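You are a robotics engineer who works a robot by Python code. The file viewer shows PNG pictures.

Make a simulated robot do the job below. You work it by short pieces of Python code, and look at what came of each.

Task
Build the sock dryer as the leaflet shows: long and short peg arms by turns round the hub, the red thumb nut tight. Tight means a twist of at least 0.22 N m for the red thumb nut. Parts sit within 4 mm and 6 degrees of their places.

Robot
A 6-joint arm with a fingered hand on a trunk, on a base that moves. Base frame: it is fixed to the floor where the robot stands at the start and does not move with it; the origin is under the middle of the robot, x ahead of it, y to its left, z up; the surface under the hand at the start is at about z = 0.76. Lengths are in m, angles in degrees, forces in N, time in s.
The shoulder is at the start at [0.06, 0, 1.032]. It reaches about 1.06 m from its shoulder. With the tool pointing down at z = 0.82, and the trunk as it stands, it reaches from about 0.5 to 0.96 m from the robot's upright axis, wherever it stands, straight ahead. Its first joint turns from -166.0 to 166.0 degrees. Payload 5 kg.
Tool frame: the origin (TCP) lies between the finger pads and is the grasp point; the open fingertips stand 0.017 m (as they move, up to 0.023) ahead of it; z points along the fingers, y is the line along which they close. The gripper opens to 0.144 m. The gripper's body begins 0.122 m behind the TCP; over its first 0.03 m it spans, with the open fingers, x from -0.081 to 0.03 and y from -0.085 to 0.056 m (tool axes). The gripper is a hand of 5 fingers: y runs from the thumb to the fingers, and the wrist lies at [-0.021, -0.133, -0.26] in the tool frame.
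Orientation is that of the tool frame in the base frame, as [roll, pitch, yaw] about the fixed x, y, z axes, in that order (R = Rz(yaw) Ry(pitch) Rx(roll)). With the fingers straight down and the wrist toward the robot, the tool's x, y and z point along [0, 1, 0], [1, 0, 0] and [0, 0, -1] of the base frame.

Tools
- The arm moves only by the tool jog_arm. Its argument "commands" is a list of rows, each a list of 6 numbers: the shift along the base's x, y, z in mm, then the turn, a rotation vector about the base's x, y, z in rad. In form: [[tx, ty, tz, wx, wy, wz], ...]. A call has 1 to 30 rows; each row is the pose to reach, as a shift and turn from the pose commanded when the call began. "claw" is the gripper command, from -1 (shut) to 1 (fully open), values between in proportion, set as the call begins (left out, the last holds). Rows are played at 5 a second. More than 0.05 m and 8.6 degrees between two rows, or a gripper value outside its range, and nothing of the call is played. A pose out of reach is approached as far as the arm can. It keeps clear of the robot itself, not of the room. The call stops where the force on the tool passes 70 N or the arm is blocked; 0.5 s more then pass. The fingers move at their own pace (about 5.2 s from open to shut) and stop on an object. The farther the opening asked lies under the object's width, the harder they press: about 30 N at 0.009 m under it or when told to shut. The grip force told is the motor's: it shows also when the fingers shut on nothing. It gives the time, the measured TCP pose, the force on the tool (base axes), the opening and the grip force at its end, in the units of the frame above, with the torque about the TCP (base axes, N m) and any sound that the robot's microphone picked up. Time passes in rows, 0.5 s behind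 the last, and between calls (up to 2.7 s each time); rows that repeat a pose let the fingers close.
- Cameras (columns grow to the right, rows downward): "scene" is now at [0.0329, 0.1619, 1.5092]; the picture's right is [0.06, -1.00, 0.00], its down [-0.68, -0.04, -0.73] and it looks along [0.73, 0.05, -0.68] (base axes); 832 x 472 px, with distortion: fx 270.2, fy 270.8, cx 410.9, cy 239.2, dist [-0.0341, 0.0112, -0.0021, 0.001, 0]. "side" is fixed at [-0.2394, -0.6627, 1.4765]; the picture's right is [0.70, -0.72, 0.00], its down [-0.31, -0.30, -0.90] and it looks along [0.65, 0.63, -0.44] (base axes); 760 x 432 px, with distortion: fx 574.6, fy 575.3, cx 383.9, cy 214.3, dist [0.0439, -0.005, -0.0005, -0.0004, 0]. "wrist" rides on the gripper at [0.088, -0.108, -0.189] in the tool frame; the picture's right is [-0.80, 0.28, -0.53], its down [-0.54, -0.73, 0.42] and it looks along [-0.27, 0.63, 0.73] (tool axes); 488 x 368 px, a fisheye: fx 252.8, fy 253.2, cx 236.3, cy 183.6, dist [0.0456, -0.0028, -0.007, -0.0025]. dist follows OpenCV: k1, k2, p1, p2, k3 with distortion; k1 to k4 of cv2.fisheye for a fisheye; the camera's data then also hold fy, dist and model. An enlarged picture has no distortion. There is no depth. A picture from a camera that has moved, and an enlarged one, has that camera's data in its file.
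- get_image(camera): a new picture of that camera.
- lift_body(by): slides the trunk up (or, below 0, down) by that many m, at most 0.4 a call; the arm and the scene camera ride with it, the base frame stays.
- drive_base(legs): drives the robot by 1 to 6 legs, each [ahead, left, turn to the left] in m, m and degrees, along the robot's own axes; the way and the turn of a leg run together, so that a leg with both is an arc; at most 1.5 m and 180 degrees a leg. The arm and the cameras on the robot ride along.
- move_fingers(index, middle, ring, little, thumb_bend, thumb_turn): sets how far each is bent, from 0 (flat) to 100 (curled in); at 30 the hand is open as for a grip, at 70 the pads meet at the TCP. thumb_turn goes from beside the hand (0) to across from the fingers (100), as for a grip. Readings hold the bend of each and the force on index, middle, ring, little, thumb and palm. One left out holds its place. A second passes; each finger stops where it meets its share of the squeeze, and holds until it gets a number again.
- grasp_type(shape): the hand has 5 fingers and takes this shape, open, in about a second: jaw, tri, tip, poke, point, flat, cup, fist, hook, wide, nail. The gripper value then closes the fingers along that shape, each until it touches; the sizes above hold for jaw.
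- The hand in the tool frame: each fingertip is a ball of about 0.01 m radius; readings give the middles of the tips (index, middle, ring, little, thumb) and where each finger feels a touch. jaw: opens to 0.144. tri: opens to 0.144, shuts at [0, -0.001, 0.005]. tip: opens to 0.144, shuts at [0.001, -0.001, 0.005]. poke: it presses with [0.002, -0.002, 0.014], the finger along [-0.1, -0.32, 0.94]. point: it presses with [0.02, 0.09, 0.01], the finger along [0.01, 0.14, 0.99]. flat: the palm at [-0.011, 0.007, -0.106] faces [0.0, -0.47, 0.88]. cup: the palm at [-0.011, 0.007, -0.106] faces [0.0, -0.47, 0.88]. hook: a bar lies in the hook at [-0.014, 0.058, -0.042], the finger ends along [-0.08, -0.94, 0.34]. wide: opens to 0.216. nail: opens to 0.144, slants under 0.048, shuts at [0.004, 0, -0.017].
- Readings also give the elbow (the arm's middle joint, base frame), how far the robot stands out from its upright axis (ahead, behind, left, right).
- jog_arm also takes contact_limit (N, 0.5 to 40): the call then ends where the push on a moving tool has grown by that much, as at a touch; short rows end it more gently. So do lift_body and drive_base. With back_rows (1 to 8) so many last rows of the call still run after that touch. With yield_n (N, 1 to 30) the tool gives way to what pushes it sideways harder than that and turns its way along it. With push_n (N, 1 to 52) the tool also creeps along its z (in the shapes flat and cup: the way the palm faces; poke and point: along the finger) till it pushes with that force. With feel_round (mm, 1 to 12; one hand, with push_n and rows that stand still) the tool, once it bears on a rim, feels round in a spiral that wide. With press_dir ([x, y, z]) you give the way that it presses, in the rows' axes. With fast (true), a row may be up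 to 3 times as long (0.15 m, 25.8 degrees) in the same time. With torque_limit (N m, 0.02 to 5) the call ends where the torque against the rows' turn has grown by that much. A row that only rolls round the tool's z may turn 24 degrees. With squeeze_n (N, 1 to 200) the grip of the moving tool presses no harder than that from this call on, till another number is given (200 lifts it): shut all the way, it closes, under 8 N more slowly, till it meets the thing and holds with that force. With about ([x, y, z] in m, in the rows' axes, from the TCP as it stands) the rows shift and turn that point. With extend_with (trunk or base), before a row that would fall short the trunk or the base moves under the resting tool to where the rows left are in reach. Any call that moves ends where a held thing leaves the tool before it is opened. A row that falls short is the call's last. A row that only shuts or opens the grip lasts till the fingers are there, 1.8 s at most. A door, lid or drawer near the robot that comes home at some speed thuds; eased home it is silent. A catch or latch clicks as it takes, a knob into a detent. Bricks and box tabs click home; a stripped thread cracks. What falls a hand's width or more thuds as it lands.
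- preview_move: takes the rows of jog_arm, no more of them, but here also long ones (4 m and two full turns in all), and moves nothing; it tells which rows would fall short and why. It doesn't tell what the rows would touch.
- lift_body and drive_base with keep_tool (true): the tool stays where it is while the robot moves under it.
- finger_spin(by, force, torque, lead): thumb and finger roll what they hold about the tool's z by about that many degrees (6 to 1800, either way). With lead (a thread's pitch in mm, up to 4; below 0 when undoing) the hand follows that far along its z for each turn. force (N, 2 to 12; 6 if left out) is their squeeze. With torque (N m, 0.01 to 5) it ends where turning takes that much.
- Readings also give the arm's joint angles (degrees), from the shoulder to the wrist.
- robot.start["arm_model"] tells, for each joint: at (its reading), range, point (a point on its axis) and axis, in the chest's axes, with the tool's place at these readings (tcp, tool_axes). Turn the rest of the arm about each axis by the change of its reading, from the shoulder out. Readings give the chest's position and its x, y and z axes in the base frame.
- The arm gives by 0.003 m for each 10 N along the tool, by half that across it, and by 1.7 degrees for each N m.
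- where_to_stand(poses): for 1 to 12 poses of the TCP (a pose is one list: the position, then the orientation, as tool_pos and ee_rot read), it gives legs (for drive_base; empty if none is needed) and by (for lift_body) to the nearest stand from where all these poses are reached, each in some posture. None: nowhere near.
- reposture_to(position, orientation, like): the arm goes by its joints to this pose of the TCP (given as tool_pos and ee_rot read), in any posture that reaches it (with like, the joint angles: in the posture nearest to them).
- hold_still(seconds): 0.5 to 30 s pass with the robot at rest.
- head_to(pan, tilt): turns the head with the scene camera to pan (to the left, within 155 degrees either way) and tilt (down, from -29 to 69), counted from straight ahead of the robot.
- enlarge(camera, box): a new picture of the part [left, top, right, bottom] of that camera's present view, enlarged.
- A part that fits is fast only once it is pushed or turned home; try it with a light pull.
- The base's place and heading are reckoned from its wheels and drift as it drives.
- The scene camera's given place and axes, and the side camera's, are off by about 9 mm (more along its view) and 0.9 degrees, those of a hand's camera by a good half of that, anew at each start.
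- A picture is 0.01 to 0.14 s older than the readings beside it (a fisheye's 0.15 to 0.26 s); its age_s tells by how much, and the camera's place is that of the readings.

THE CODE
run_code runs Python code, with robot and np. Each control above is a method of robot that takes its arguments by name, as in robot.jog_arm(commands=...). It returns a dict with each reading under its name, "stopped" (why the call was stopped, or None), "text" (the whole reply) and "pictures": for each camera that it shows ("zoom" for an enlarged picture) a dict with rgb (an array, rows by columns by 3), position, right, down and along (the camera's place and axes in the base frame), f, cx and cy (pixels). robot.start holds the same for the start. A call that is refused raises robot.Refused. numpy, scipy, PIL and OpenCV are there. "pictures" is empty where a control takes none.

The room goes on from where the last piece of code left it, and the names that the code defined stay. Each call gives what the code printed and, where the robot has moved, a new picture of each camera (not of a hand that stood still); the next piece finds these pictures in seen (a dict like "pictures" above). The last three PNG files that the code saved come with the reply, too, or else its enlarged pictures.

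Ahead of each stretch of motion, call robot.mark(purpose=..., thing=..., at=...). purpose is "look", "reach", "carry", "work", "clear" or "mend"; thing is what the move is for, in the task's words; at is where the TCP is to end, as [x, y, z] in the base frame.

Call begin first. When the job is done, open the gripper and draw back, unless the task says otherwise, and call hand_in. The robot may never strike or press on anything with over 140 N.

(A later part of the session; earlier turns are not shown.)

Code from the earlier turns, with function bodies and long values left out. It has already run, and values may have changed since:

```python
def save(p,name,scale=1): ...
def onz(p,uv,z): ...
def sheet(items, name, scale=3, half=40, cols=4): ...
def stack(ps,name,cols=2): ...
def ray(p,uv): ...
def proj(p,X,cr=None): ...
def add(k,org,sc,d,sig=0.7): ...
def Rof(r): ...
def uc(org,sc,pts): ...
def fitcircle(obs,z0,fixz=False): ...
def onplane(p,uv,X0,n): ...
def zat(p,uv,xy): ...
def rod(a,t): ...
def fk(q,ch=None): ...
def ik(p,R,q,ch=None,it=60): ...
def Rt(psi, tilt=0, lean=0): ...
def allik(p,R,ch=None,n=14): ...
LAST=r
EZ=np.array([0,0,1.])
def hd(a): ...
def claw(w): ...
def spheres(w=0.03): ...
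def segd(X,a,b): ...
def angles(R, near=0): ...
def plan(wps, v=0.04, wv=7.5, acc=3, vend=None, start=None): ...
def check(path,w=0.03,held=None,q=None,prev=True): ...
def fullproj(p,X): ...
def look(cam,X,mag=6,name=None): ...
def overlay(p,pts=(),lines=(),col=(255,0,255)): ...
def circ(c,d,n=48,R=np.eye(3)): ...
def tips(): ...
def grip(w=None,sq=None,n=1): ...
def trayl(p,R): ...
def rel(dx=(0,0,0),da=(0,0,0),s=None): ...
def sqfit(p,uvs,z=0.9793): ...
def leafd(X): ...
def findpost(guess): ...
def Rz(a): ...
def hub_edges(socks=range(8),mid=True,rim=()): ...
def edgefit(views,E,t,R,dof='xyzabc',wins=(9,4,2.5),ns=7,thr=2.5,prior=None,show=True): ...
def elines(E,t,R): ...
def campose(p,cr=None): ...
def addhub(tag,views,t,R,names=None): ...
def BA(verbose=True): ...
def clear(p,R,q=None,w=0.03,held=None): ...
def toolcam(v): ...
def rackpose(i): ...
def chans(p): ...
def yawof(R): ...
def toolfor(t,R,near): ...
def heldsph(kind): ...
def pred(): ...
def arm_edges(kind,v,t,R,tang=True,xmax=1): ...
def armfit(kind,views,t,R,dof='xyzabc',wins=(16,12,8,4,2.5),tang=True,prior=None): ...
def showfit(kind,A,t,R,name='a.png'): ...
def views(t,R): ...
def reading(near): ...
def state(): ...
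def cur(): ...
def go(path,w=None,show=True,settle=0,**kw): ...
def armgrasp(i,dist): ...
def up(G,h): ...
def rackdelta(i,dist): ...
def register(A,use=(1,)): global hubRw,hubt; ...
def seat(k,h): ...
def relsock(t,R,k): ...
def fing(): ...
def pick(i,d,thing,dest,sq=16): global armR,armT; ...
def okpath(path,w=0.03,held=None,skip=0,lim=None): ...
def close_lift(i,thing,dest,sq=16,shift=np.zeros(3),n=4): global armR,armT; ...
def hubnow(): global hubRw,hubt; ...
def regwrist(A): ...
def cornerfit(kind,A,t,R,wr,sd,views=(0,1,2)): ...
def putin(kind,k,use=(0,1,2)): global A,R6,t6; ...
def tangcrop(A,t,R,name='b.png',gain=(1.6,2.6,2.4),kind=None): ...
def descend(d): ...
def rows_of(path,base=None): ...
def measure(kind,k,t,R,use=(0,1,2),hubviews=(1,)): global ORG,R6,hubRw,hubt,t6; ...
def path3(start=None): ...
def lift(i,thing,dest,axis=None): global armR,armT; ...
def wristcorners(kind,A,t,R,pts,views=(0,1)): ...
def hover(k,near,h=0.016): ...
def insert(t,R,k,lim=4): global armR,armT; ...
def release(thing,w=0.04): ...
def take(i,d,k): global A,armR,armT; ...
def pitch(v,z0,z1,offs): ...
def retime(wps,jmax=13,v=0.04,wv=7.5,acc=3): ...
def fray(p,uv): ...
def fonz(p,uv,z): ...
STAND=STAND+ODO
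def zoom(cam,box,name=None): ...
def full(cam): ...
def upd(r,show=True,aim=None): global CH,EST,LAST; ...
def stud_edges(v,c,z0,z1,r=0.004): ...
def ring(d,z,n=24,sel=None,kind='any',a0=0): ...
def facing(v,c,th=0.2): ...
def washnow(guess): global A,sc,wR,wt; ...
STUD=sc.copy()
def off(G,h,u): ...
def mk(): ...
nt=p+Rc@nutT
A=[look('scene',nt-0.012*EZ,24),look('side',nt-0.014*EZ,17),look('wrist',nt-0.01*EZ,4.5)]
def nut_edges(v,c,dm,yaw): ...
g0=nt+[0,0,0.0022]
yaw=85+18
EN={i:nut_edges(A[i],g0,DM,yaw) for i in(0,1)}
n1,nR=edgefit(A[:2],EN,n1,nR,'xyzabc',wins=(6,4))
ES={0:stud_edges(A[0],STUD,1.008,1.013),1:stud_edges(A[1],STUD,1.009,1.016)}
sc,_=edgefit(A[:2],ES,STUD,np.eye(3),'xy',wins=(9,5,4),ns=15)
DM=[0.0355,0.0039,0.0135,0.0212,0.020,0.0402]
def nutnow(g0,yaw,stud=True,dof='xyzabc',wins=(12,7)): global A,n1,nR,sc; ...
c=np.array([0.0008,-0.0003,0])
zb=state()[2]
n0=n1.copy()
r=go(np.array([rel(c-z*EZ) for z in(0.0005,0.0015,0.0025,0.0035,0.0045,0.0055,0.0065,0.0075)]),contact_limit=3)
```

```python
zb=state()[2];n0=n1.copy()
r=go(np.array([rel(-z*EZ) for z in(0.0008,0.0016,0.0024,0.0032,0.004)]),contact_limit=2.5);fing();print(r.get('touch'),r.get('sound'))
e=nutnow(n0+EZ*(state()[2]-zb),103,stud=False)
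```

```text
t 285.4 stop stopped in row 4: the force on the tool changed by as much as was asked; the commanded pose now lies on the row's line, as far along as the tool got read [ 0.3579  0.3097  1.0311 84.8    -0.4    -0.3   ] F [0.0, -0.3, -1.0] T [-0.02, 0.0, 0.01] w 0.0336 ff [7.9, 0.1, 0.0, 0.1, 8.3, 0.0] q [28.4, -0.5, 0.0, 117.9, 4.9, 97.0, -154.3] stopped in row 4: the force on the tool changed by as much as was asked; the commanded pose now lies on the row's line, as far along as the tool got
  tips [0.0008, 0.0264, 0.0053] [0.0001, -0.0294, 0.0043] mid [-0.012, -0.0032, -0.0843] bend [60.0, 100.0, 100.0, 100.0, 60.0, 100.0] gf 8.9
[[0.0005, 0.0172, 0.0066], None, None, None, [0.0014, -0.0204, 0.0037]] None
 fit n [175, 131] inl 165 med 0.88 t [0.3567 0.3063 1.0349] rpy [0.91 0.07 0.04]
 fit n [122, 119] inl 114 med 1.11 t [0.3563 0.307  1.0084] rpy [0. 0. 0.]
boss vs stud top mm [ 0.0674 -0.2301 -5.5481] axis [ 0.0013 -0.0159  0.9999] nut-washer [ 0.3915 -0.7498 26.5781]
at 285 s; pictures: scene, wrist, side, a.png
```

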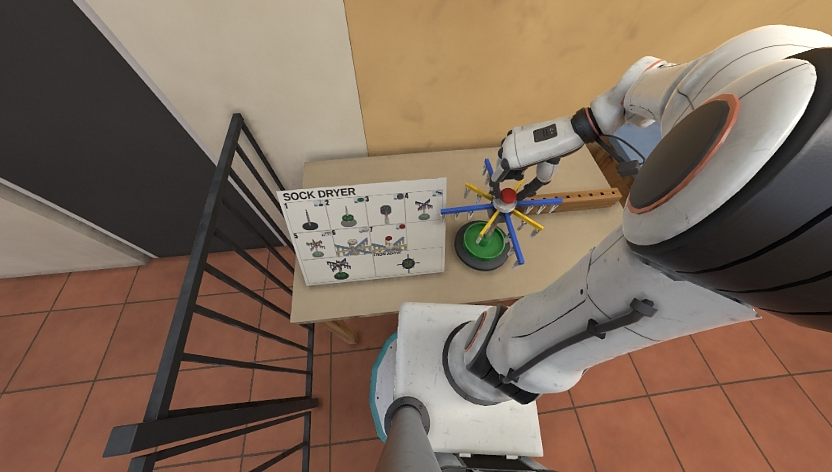

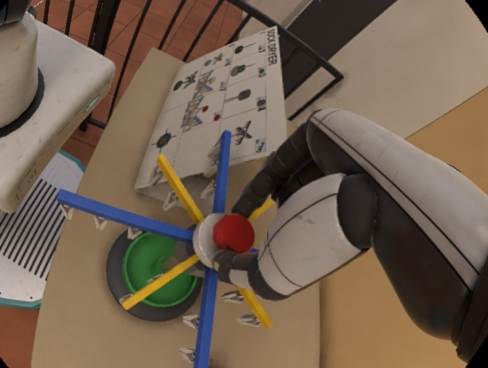

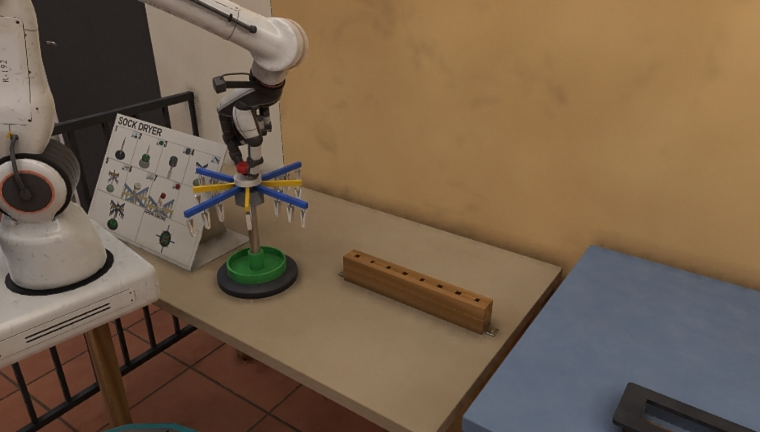

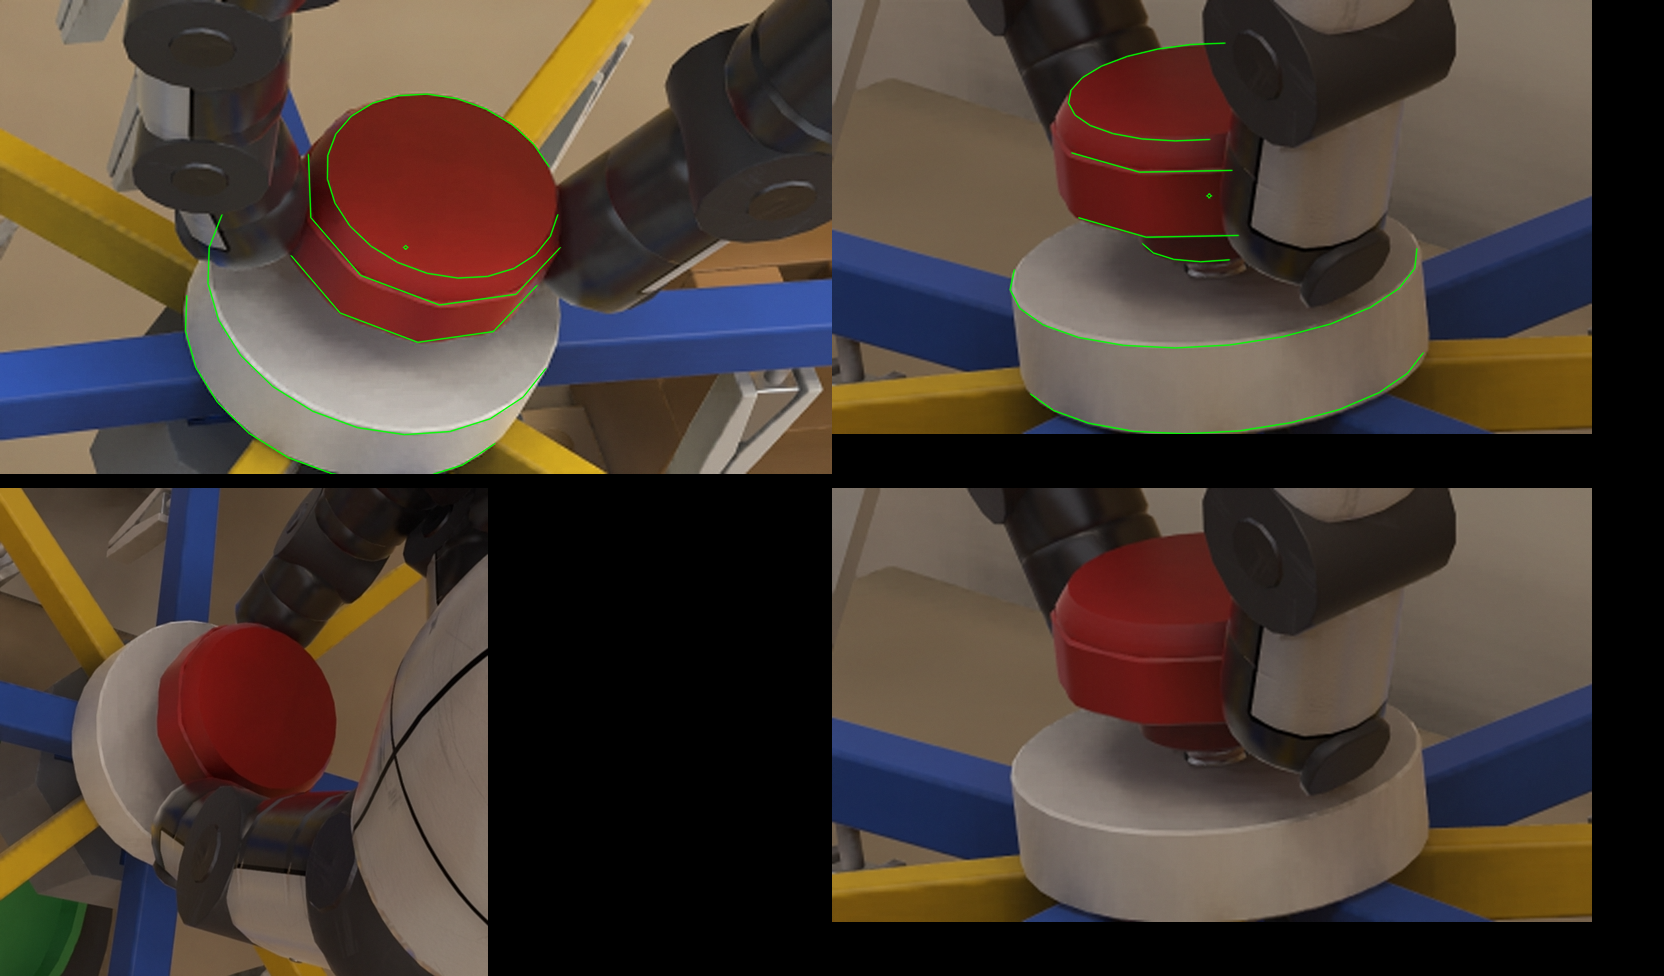

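```python
robot.mark(purpose='work',thing='red thumb nut',at=rel(-0.005*EZ)[:3].round(4).tolist())
n0=n1.copy()
r=robot.finger_spin(by=360,force=6,lead=1.25);print(r['text']);upd(r,aim=rel(-0.00125*EZ))
e=nutnow(n0-0.0012*EZ,103,stud=False)
```

```text
t: 305.9
tool_pos: [0.3564, 0.3079, 1.0296]
ee_rot: [179.7, 0.5, 174.8]
force: [-0.2, 0.8, 0.5]
ft_torque: [-0.04, -0.02, 0.03]
grip_width: 0.0393
grip_force: 0.1
shape: tip
bend: [59.0, 96.0, 97.0, 99.0, 60.0, 100.0]
finger forces: [0.0, 0.0, 0.0, 0.1, 0.0, 0.1]
fingertips: [[0.0075, 0.0302, 0.0066], [-0.0127, -0.0045, -0.0727], [-0.0346, -0.0079, -0.0837], [-0.052, -0.0086, -0.0932], [-0.0079, -0.0317, 0.0053]]
joint angles: [28.4, -0.5, 0.0, 118.1, 5.0, 96.7, -154.3]
elbow: [0.0301, 0.3559, 1.4471]
trunk travel left (down, up): [-0.501, 0.089]
robot x, y, heading: [-0.0644, 0.3695, -0.3]
stands out: [0.511, 0.319, 0.319, 0.319]
chest position: [-0.0626, 0.3735, 1.0909]
chest axes: [[1.0, -0.004, -0.0005], [0.004, 1.0, -0.0001], [0.0005, 0.0001, 1.0]]
head pan, tilt: [3.6, 62.0]
fingers rolled: 361.0
strokes: 10
t 305.9 stop None read [ 0.3564  0.3079  1.0296 84.8    -0.5    -0.3   ] F [-0.2, 0.8, 0.5] T [-0.04, -0.02, 0.03] w 0.0393 ff [0.0, 0.0, 0.0, 0.1, 0.0, 0.1] q [28.4, -0.5, 0.0, 118.1, 5.0, 96.7, -154.3] fingers rolled: 361.0 strokes: 10
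 fit n [173, 162] inl 178 med 0.86 t [0.3566 0.3063 1.0332] rpy [0.72 0.07 2.87]
 fit n [123, 109] inl 140 med 0.83 t [0.3565 0.3069 1.0082] rpy [0. 0. 0.]
boss vs stud top mm [-0.048  -0.3276 -7.3259] axis [ 0.0019 -0.0125  0.9999] nut-washer [ 0.0526 -0.664  25.0161]
at 306 s; pictures: scene, wrist, side, a.png
```

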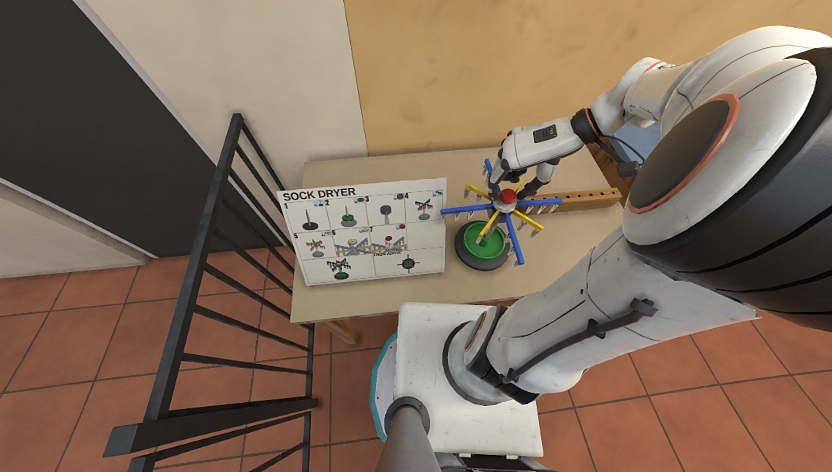

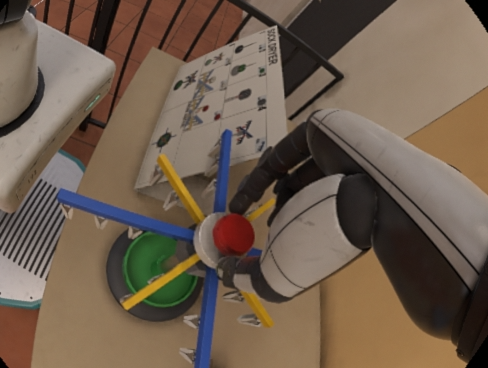

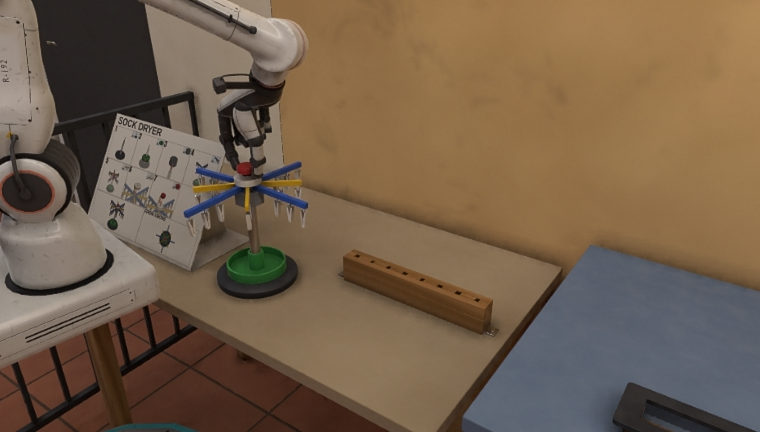

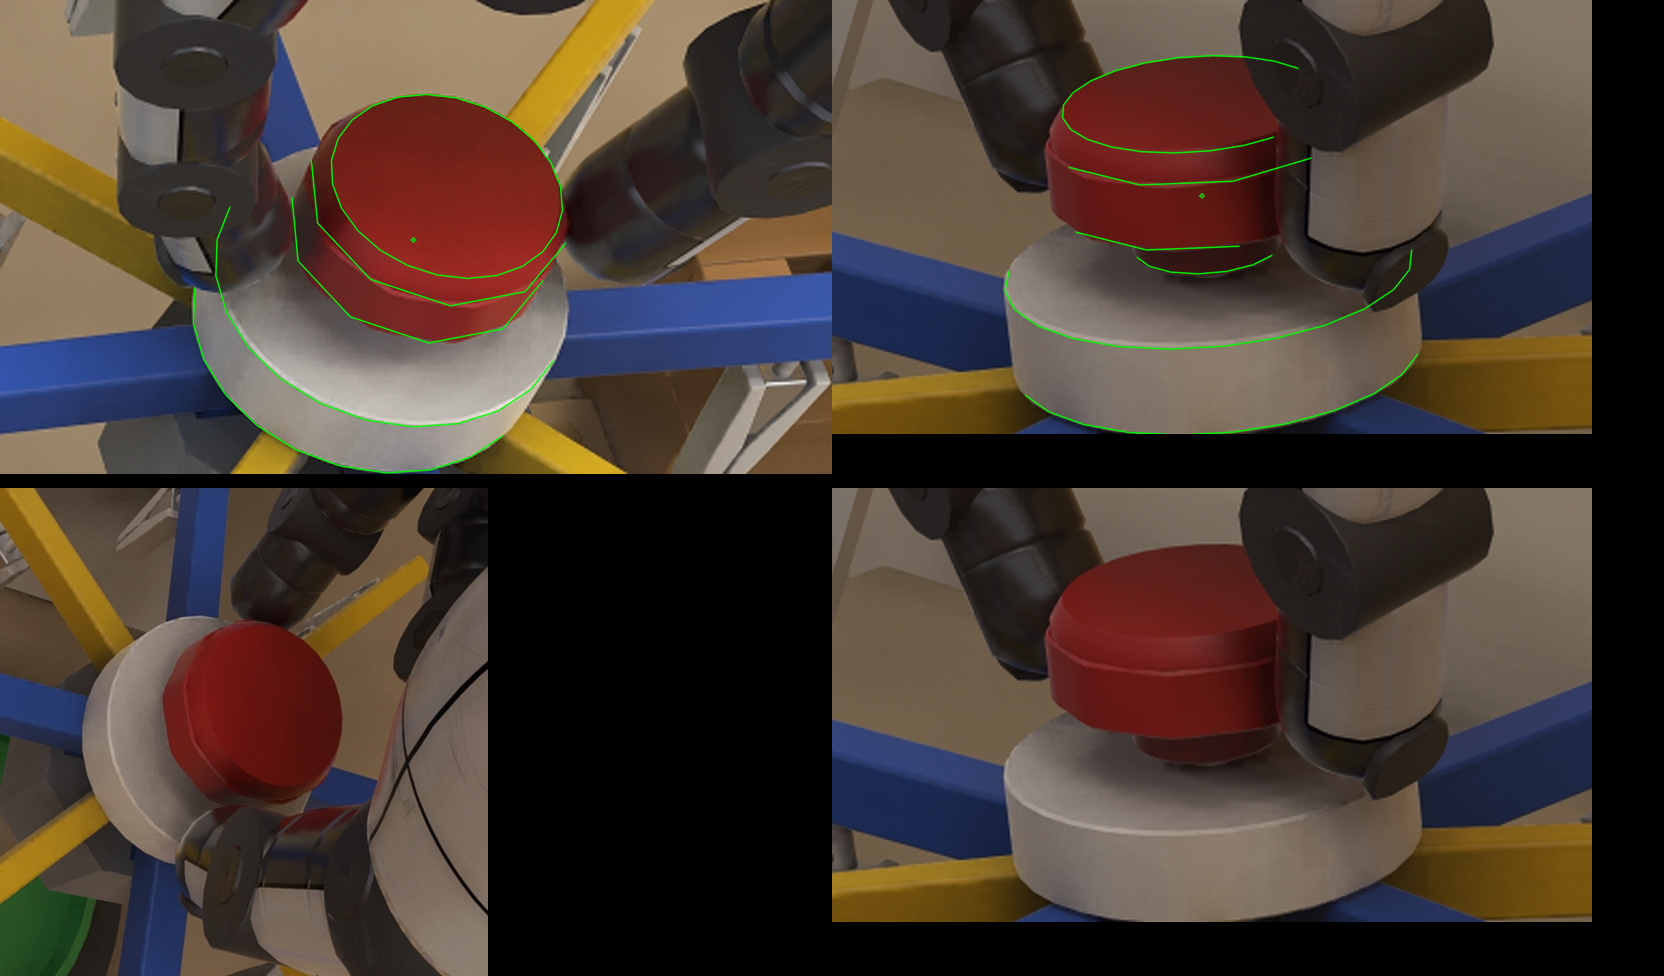

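```python
n0=n1.copy();zb=state()[2]
r=robot.finger_spin(by=1400,force=6,lead=1.25,torque=0.32);print(r['text']);upd(r,aim=rel(-0.00125*r['fingers rolled']/360*EZ))
e=nutnow(n0+(state()[2]-zb)*EZ,103,stud=False)
```

```text
t: 378.2
tool_pos: [0.3494, 0.3126, 1.0307]
ee_rot: [179.3, -0.8, 118.9]
force: [-0.3, 0.2, 0.5]
mean force: [-0.43, 1.17, -0.4]
ft_torque: [0.0, 0.04, 0.01]
grip_width: 0.0468
grip_force: 0.2
shape: tip
bend: [56.0, 94.0, 96.0, 97.0, 57.0, 100.0]
finger forces: [0.0, 0.1, 0.0, 0.0, 0.1, 0.1]
fingertips: [[0.0017, 0.0344, 0.0058], [-0.0117, -0.0062, -0.068], [-0.0364, -0.0097, -0.081], [-0.0521, -0.0107, -0.0895], [0.0004, -0.0337, 0.0044]]
joint angles: [30.9, -22.6, 0.0, 138.5, 26.1, 61.1, -99.6]
elbow: [-0.0906, 0.4225, 1.4296]
trunk travel left (down, up): [-0.501, 0.089]
robot x, y, heading: [-0.0644, 0.3694, -0.3]
stands out: [0.486, 0.319, 0.319, 0.319]
chest position: [-0.0631, 0.3737, 1.0909]
chest axes: [[1.0, -0.004, -0.0001], [0.004, 1.0, -0.0003], [0.0001, 0.0003, 1.0]]
head pan, tilt: [3.6, 62.0]
fingers rolled: 920.0
strokes: 22
t 378.2 stop None read [ 0.3494  0.3126  1.0307 28.9     0.8    -0.7   ] F [-0.43, 1.17, -0.4] T [0.0, 0.04, 0.01] w 0.0468 ff [0.0, 0.1, 0.0, 0.0, 0.1, 0.1] q [30.9, -22.6, 0.0, 138.5, 26.1, 61.1, -99.6] fingers rolled: 920.0 strokes: 22
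 fit n [112, 69] inl 97 med 0.94 t [0.3548 0.3072 1.0331] rpy [-1.88 -0.21 -0.68]
 fit n [116, 116] inl 154 med 0.73 t [0.3568 0.3071 1.0074] rpy [0. 0. 0.]
boss vs stud top mm [-1.7792 -0.3364 -7.3907] axis [-0.0033  0.0329  0.9995] nut-washer [-2.0566  0.1155 25.7414]
at 378 s; pictures: scene, wrist, side, a.png
```

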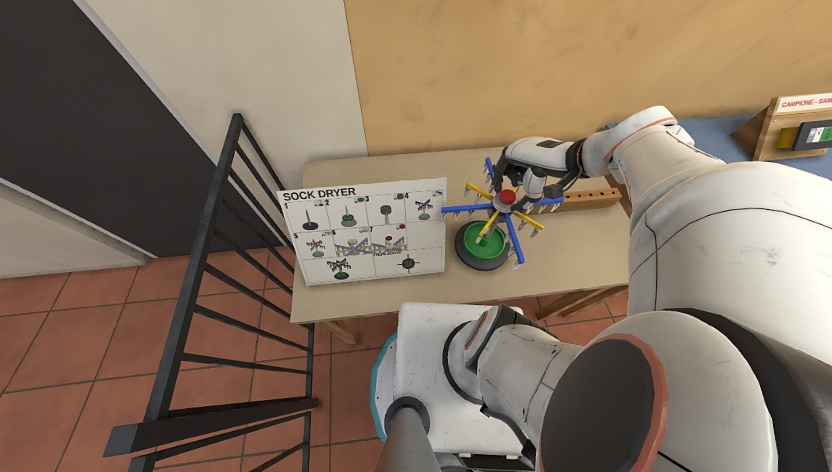

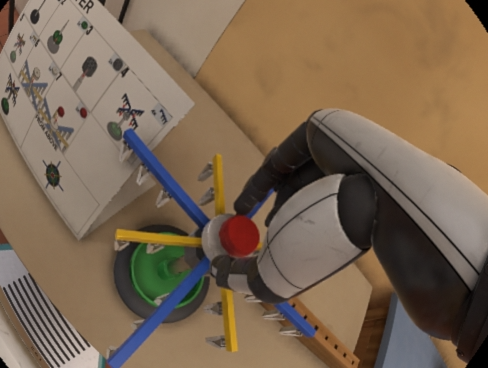

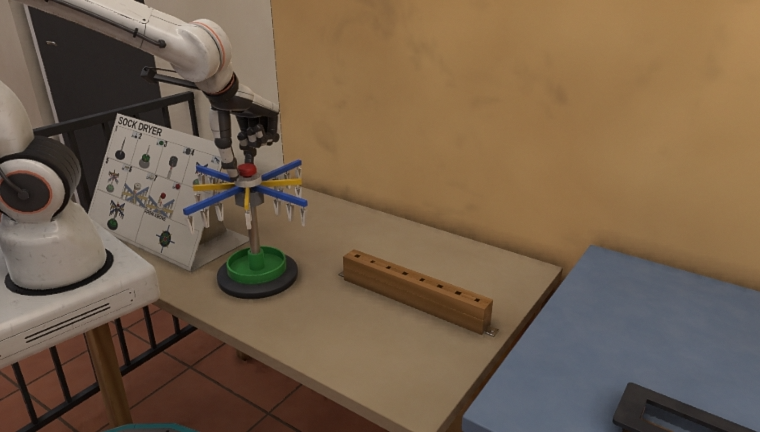

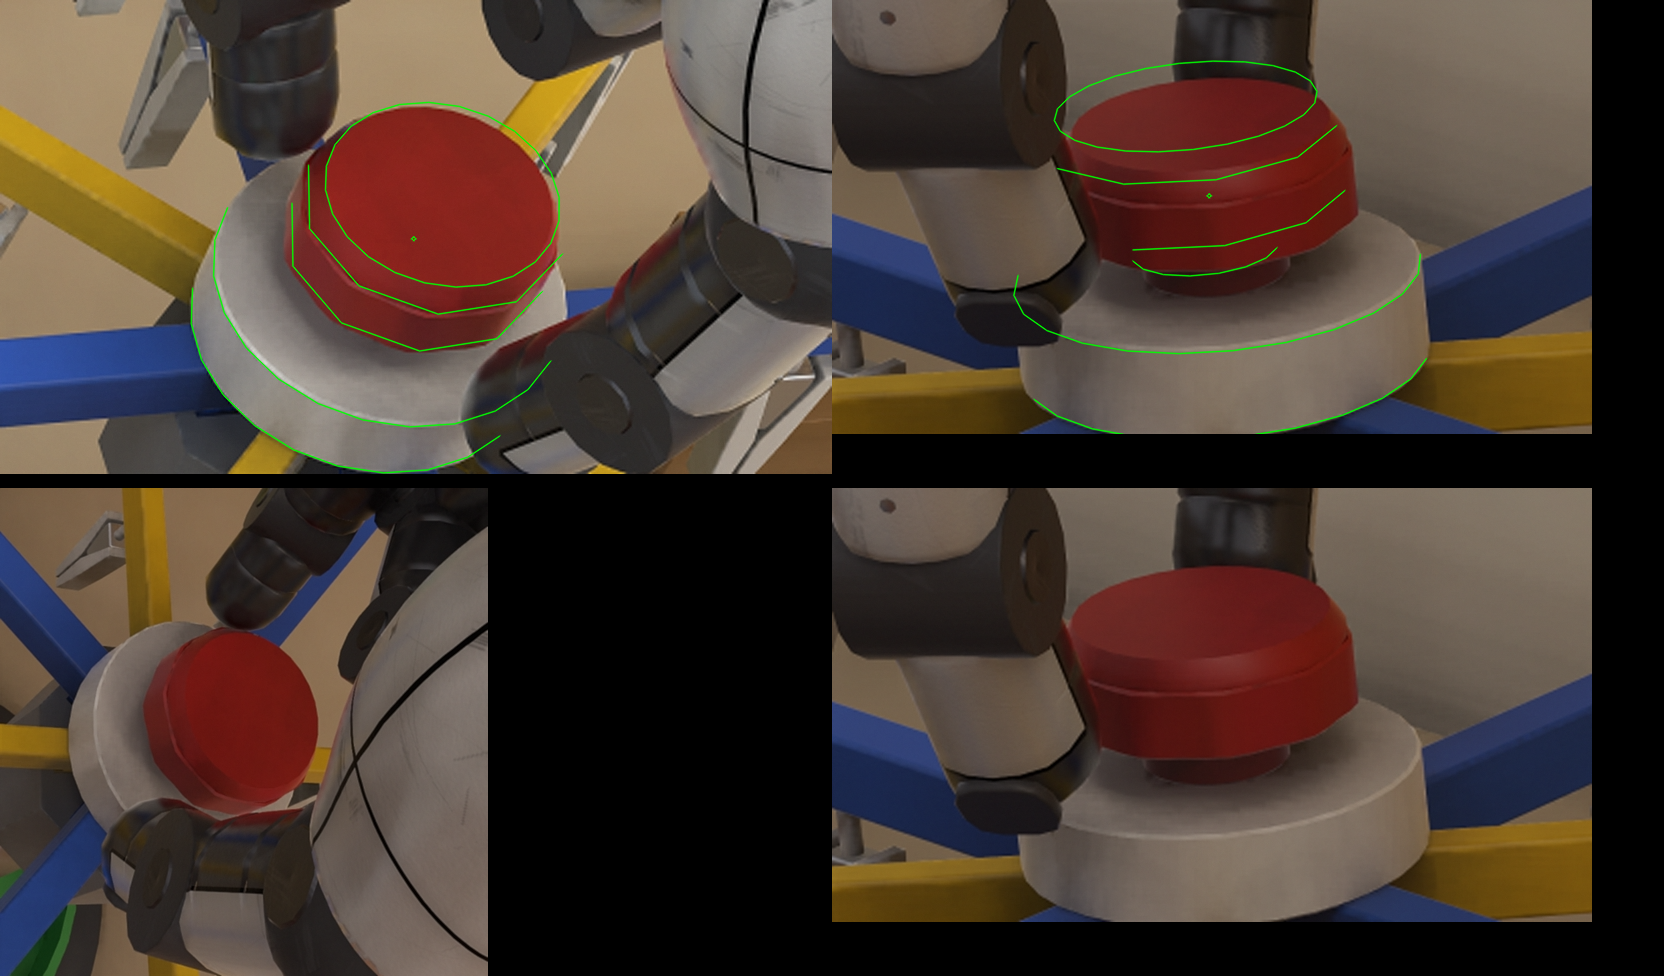

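```python
print({k:v for k,v in r.items() if k not in('pictures','text')})
best=None
for yaw in (97,109,121):
    e=nutnow(np.r_[STUD[:2],1.0298],yaw,stud=False,wins=(7,5))
vz=look('side',np.r_[STUD[:2],1.008],16);save(vz,'b.png',2)
H=[look(c_,STAND+0.985*EZ,5) for c_ in('scene','side')]
stack([overlay(h,[],[np.array([STUD*[1,1,0]+0.995*EZ+L*hd(9.45+45*k) for L in(0.03,0.163 if k%2==0 else 0.115)]) for k in range(8)]) for h in H],'c.png',2)
```

```text
{'stopped': None, 't': 378.2, 'tool_pos': [0.3494, 0.3126, 1.0307], 'ee_rot': [179.3, -0.8, 118.9], 'force': [-0.3, 0.2, 0.5], 'mean force': [-0.43, 1.17, -0.4], 'ft_torque': [0.0, 0.04, 0.01], 'grip_width': 0.0468, 'grip_force': 0.2, 'shape': 'tip', 'bend': [56.0, 94.0, 96.0, 97.0, 57.0, 100.0], 'finger forces': [0.0, 0.1, 0.0, 0.0, 0.1, 0.1], 'fingertips': [[0.0017, 0.0344, 0.0058], [-0.0117, -0.0062, -0.068], [-0.0364, -0.0097, -0.081], [-0.0521, -0.0107, -0.0895], [0.0004, -0.0337, 0.0044]], 'joint angles': [30.9, -22.6, 0.0, 138.5, 26.1, 61.1, -99.6], 'elbow': [-0.0906, 0.4225, 1.4296], 'trunk travel left (down, up)': [-0.501, 0.089], 'robot x, y, heading': [-0.0644, 0.3694, -0.3], 'stands out': [0.486, 0.319, 0.319, 0.319], 'chest position': [-0.0631, 0.3737, 1.0909], 'chest axes': [[1.0, -0.004, -0.0001], [0.004, 1.0, -0.0003], [0.0001, 0.0003, 1.0]], 'head pan, tilt': [3.6, 62.0], 'fingers rolled': 920.0, 'strokes': 22}
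 fit n [190, 193] inl 209 med 0.85 t [0.3567 0.3064 1.0299] rpy [ 0.54  0.65 -1.98]
 fit n [127, 138] inl 170 med 0.77 t [0.3567 0.307  1.0073] rpy [0. 0. 0.]
boss vs stud top mm [ -0.1208  -0.283  -10.5881] axis [ 0.0111 -0.0098  0.9999] nut-washer [-0.03   -0.6821 22.6027]
 fit n [176, 210] inl 218 med 0.83 t [0.3567 0.3063 1.0299] rpy [ 0.63  0.62 -0.35]
 fit n [127, 138] inl 170 med 0.75 t [0.3567 0.307  1.0073] rpy [0. 0. 0.]
boss vs stud top mm [ -0.102   -0.2749 -10.61  ] axis [ 0.0107 -0.011   0.9999] nut-washer [-0.0164 -0.7042 22.5812]
 fit n [169, 209] inl 224 med 0.74 t [0.3567 0.3063 1.0299] rpy [ 0.71  0.59 -1.36]
 fit n [127, 138] inl 172 med 0.76 t [0.3567 0.307  1.0073] rpy [0. 0. 0.]
boss vs stud top mm [ -0.0843  -0.2656 -10.6187] axis [ 0.01   -0.0126  0.9999] nut-washer [-0.0085 -0.7262 22.5683]
at 378 s; pictures: a.png, b.png, c.png
```

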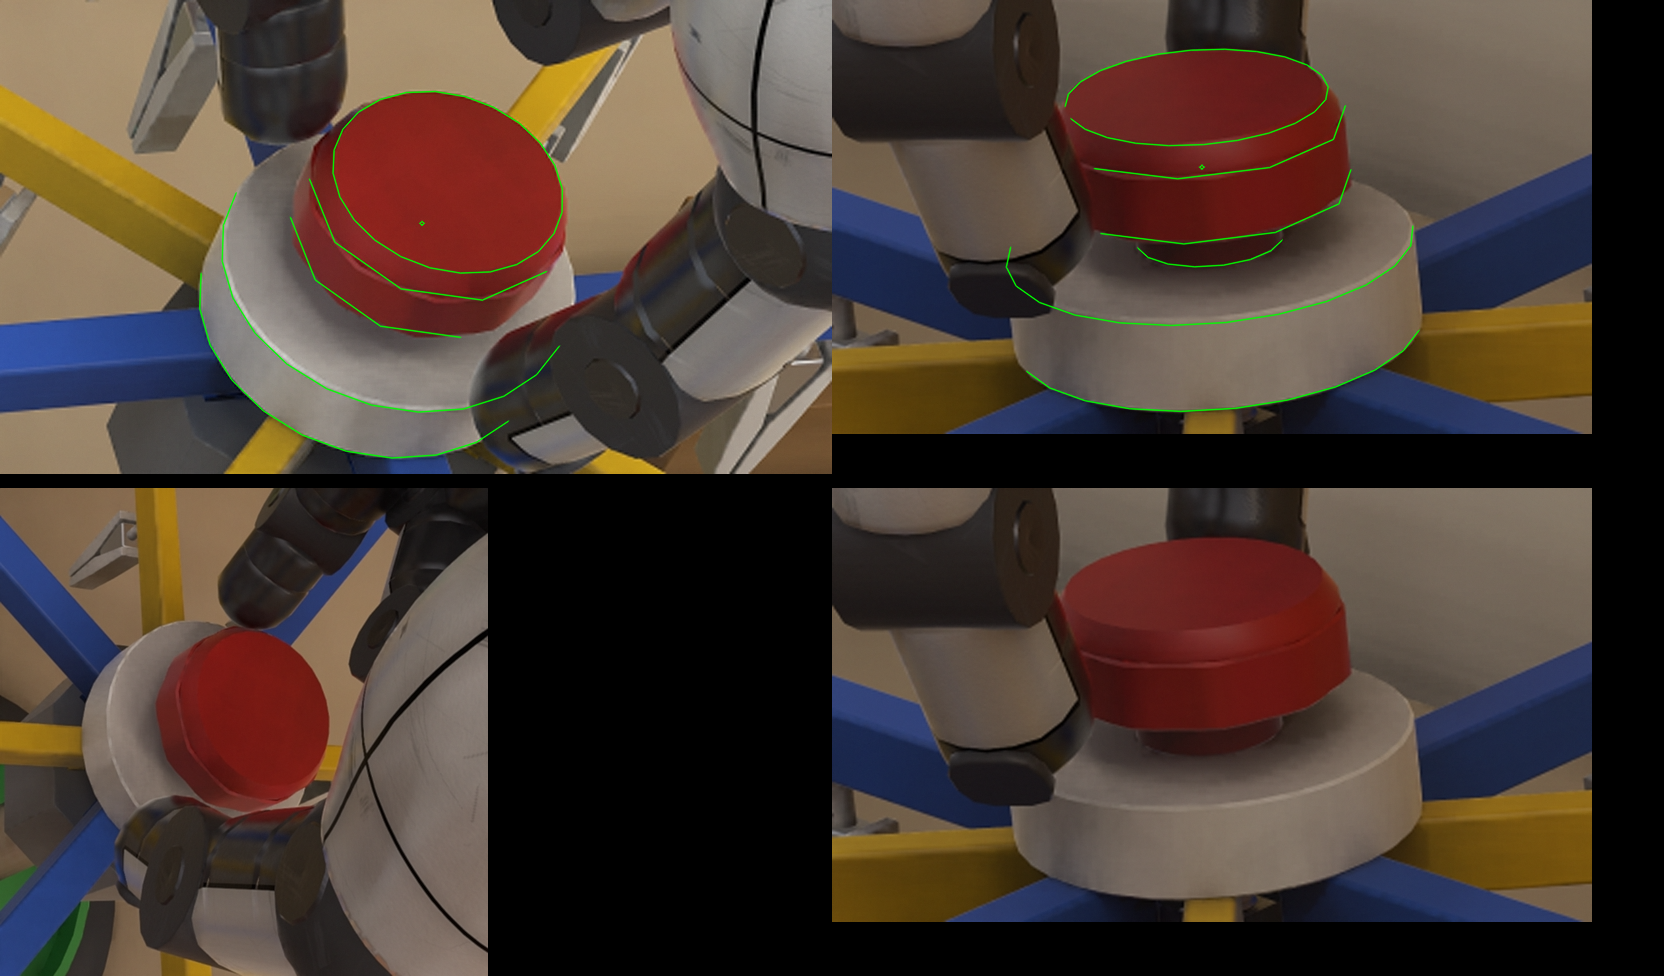

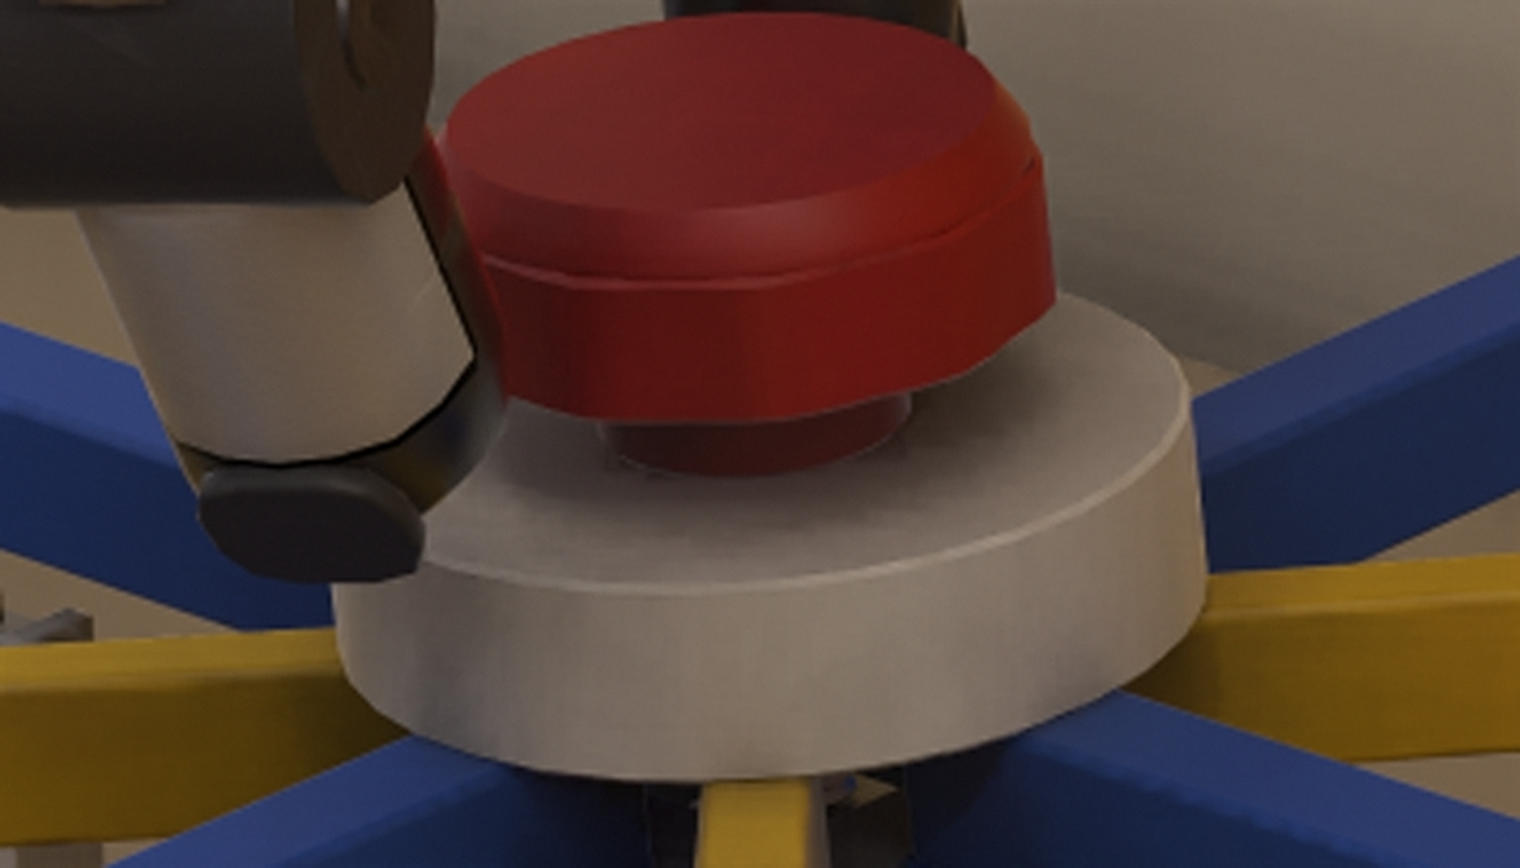

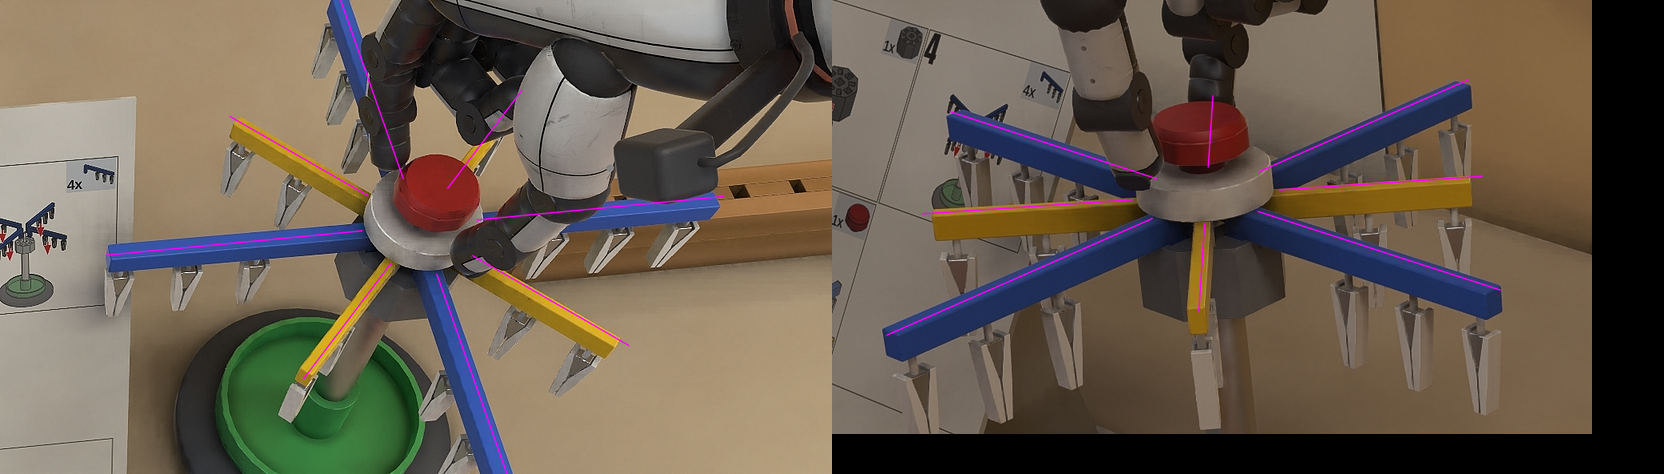

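```python
print([k for k in robot.get_image(camera='side')])
NT=n1.copy();H0=H
Gt=np.r_[STUD[:2]+[0.0008,0.0015],1.060,80,0,0]
path=retime([np.r_[rel(0.018*EZ)[:3]+[0.004,-0.002,0],36,0.5,-0.5],Gt],wv=8)
okpath(path,0.05,skip=2)
robot.mark(purpose='reach',thing='red thumb nut',at=[round(Gt[0],4),round(Gt[1],4),1.027])
r=go(path,w=0.06)
r=upd(robot.grasp_type(shape='tri'));print(r['fingertips'],r['bend'])
```

```text
['stopped', 'text', 'taken', 'pictures']
rows 9 {'post': (27, 2), 'leaf': (100, 4), 'table': (276, 2), 'wall': (329, 4), 'arms': (46, 2), 'hub': (56, 2)} jump 7.9 [  29.   -3.    0.  117.    5.   99. -149.] every row is in reach
t 380.4 stop None read [ 0.3588  0.3071  1.0589 80.1    -0.6     0.1   ] F [0.4, 0.0, -0.2] T [0.02, 0.02, 0.03] w 0.0586 ff [0.0, 0.0, 0.0, 0.1, 0.0, 0.0] q [29.0, -3.6, 0.0, 116.9, 4.9, 98.5, -149.5]
t 381.3 stop None read [ 0.3585  0.3073  1.0591 80.     -0.3     0.1   ] F [0.3, 0.1, -0.6] T [0.0, -0.01, 0.0] w 0.1362 ff [0.1, 0.0, 0.0, 0.0, 0.0, 0.1] q [29.0, -3.6, 0.0, 116.9, 4.9, 98.5, -149.3]
[[0.0109, 0.0813, 0.0047], [-0.0116, 0.0764, 0.0061], [-0.036, -0.0097, -0.0775], [-0.0518, -0.012, -0.0874], [-0.0003, -0.081, 0.0029]] [30.0, 33.0, 95.0, 96.0, 33.0, 97.0]
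at 382 s; pictures: scene, wrist, side
```

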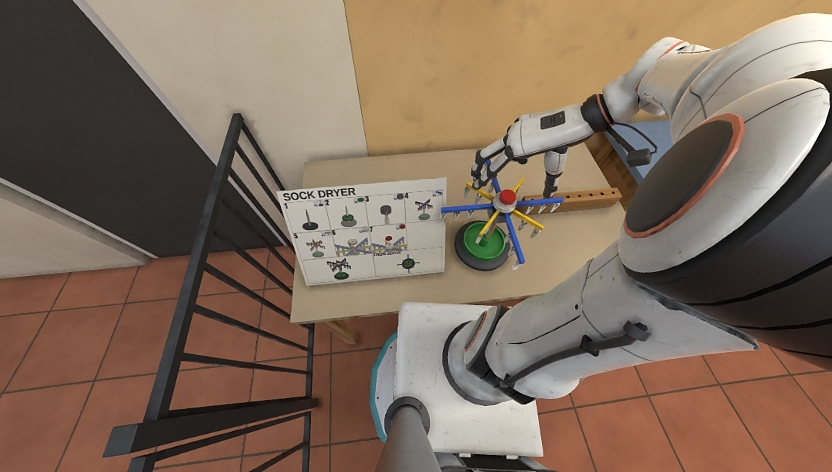

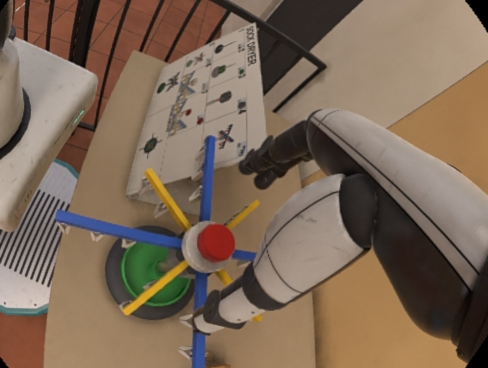

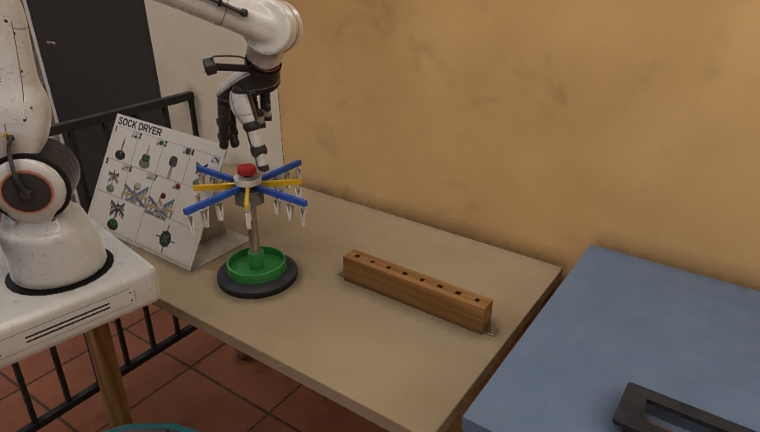

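```python
Gg=np.r_[0.3574,0.3074,1.0265,80,0,0];s=state()
fs=(1-np.cos(np.linspace(0,np.pi,14)[1:]))/2
r=go(np.array([s+(Gg-s)*f for f in fs]),w=0.05,contact_limit=4);print(r['fingertips'],r['bend'])
A=[look('scene',NT-0.012*EZ,14),look('side',NT-0.012*EZ,12),look('wrist',NT-0.008*EZ,3.5)]
tp2=cur()[0]+np.array(LAST['fingertips'])@cur()[1].T
stack([overlay(x,[tp2[0],tp2[1],tp2[4],NT-0.0087*EZ],[circ(NT,0.0355)],col=(0,255,0)) for x in A],'a.png',2)
```

```text
t 388.2 stop None read [ 0.3576  0.3075  1.026  80.     -0.3     0.1   ] F [-0.3, -0.6, -0.7] T [0.03, 0.0, 0.01] w 0.051 ff [0.1, 0.1, 0.0, 0.0, 0.0, 0.1] q [29.0, -1.7, 0.0, 119.8, 7.5, 93.4, -150.0]
[[0.012, 0.0343, 0.0053], [-0.0131, 0.0353, 0.0048], [-0.0346, -0.0096, -0.0798], [-0.0518, -0.012, -0.0874], [0.0004, -0.0352, 0.0044]] [56.0, 56.0, 95.0, 96.0, 56.0, 100.0]
at 388 s; pictures: scene, wrist, side, a.png
```

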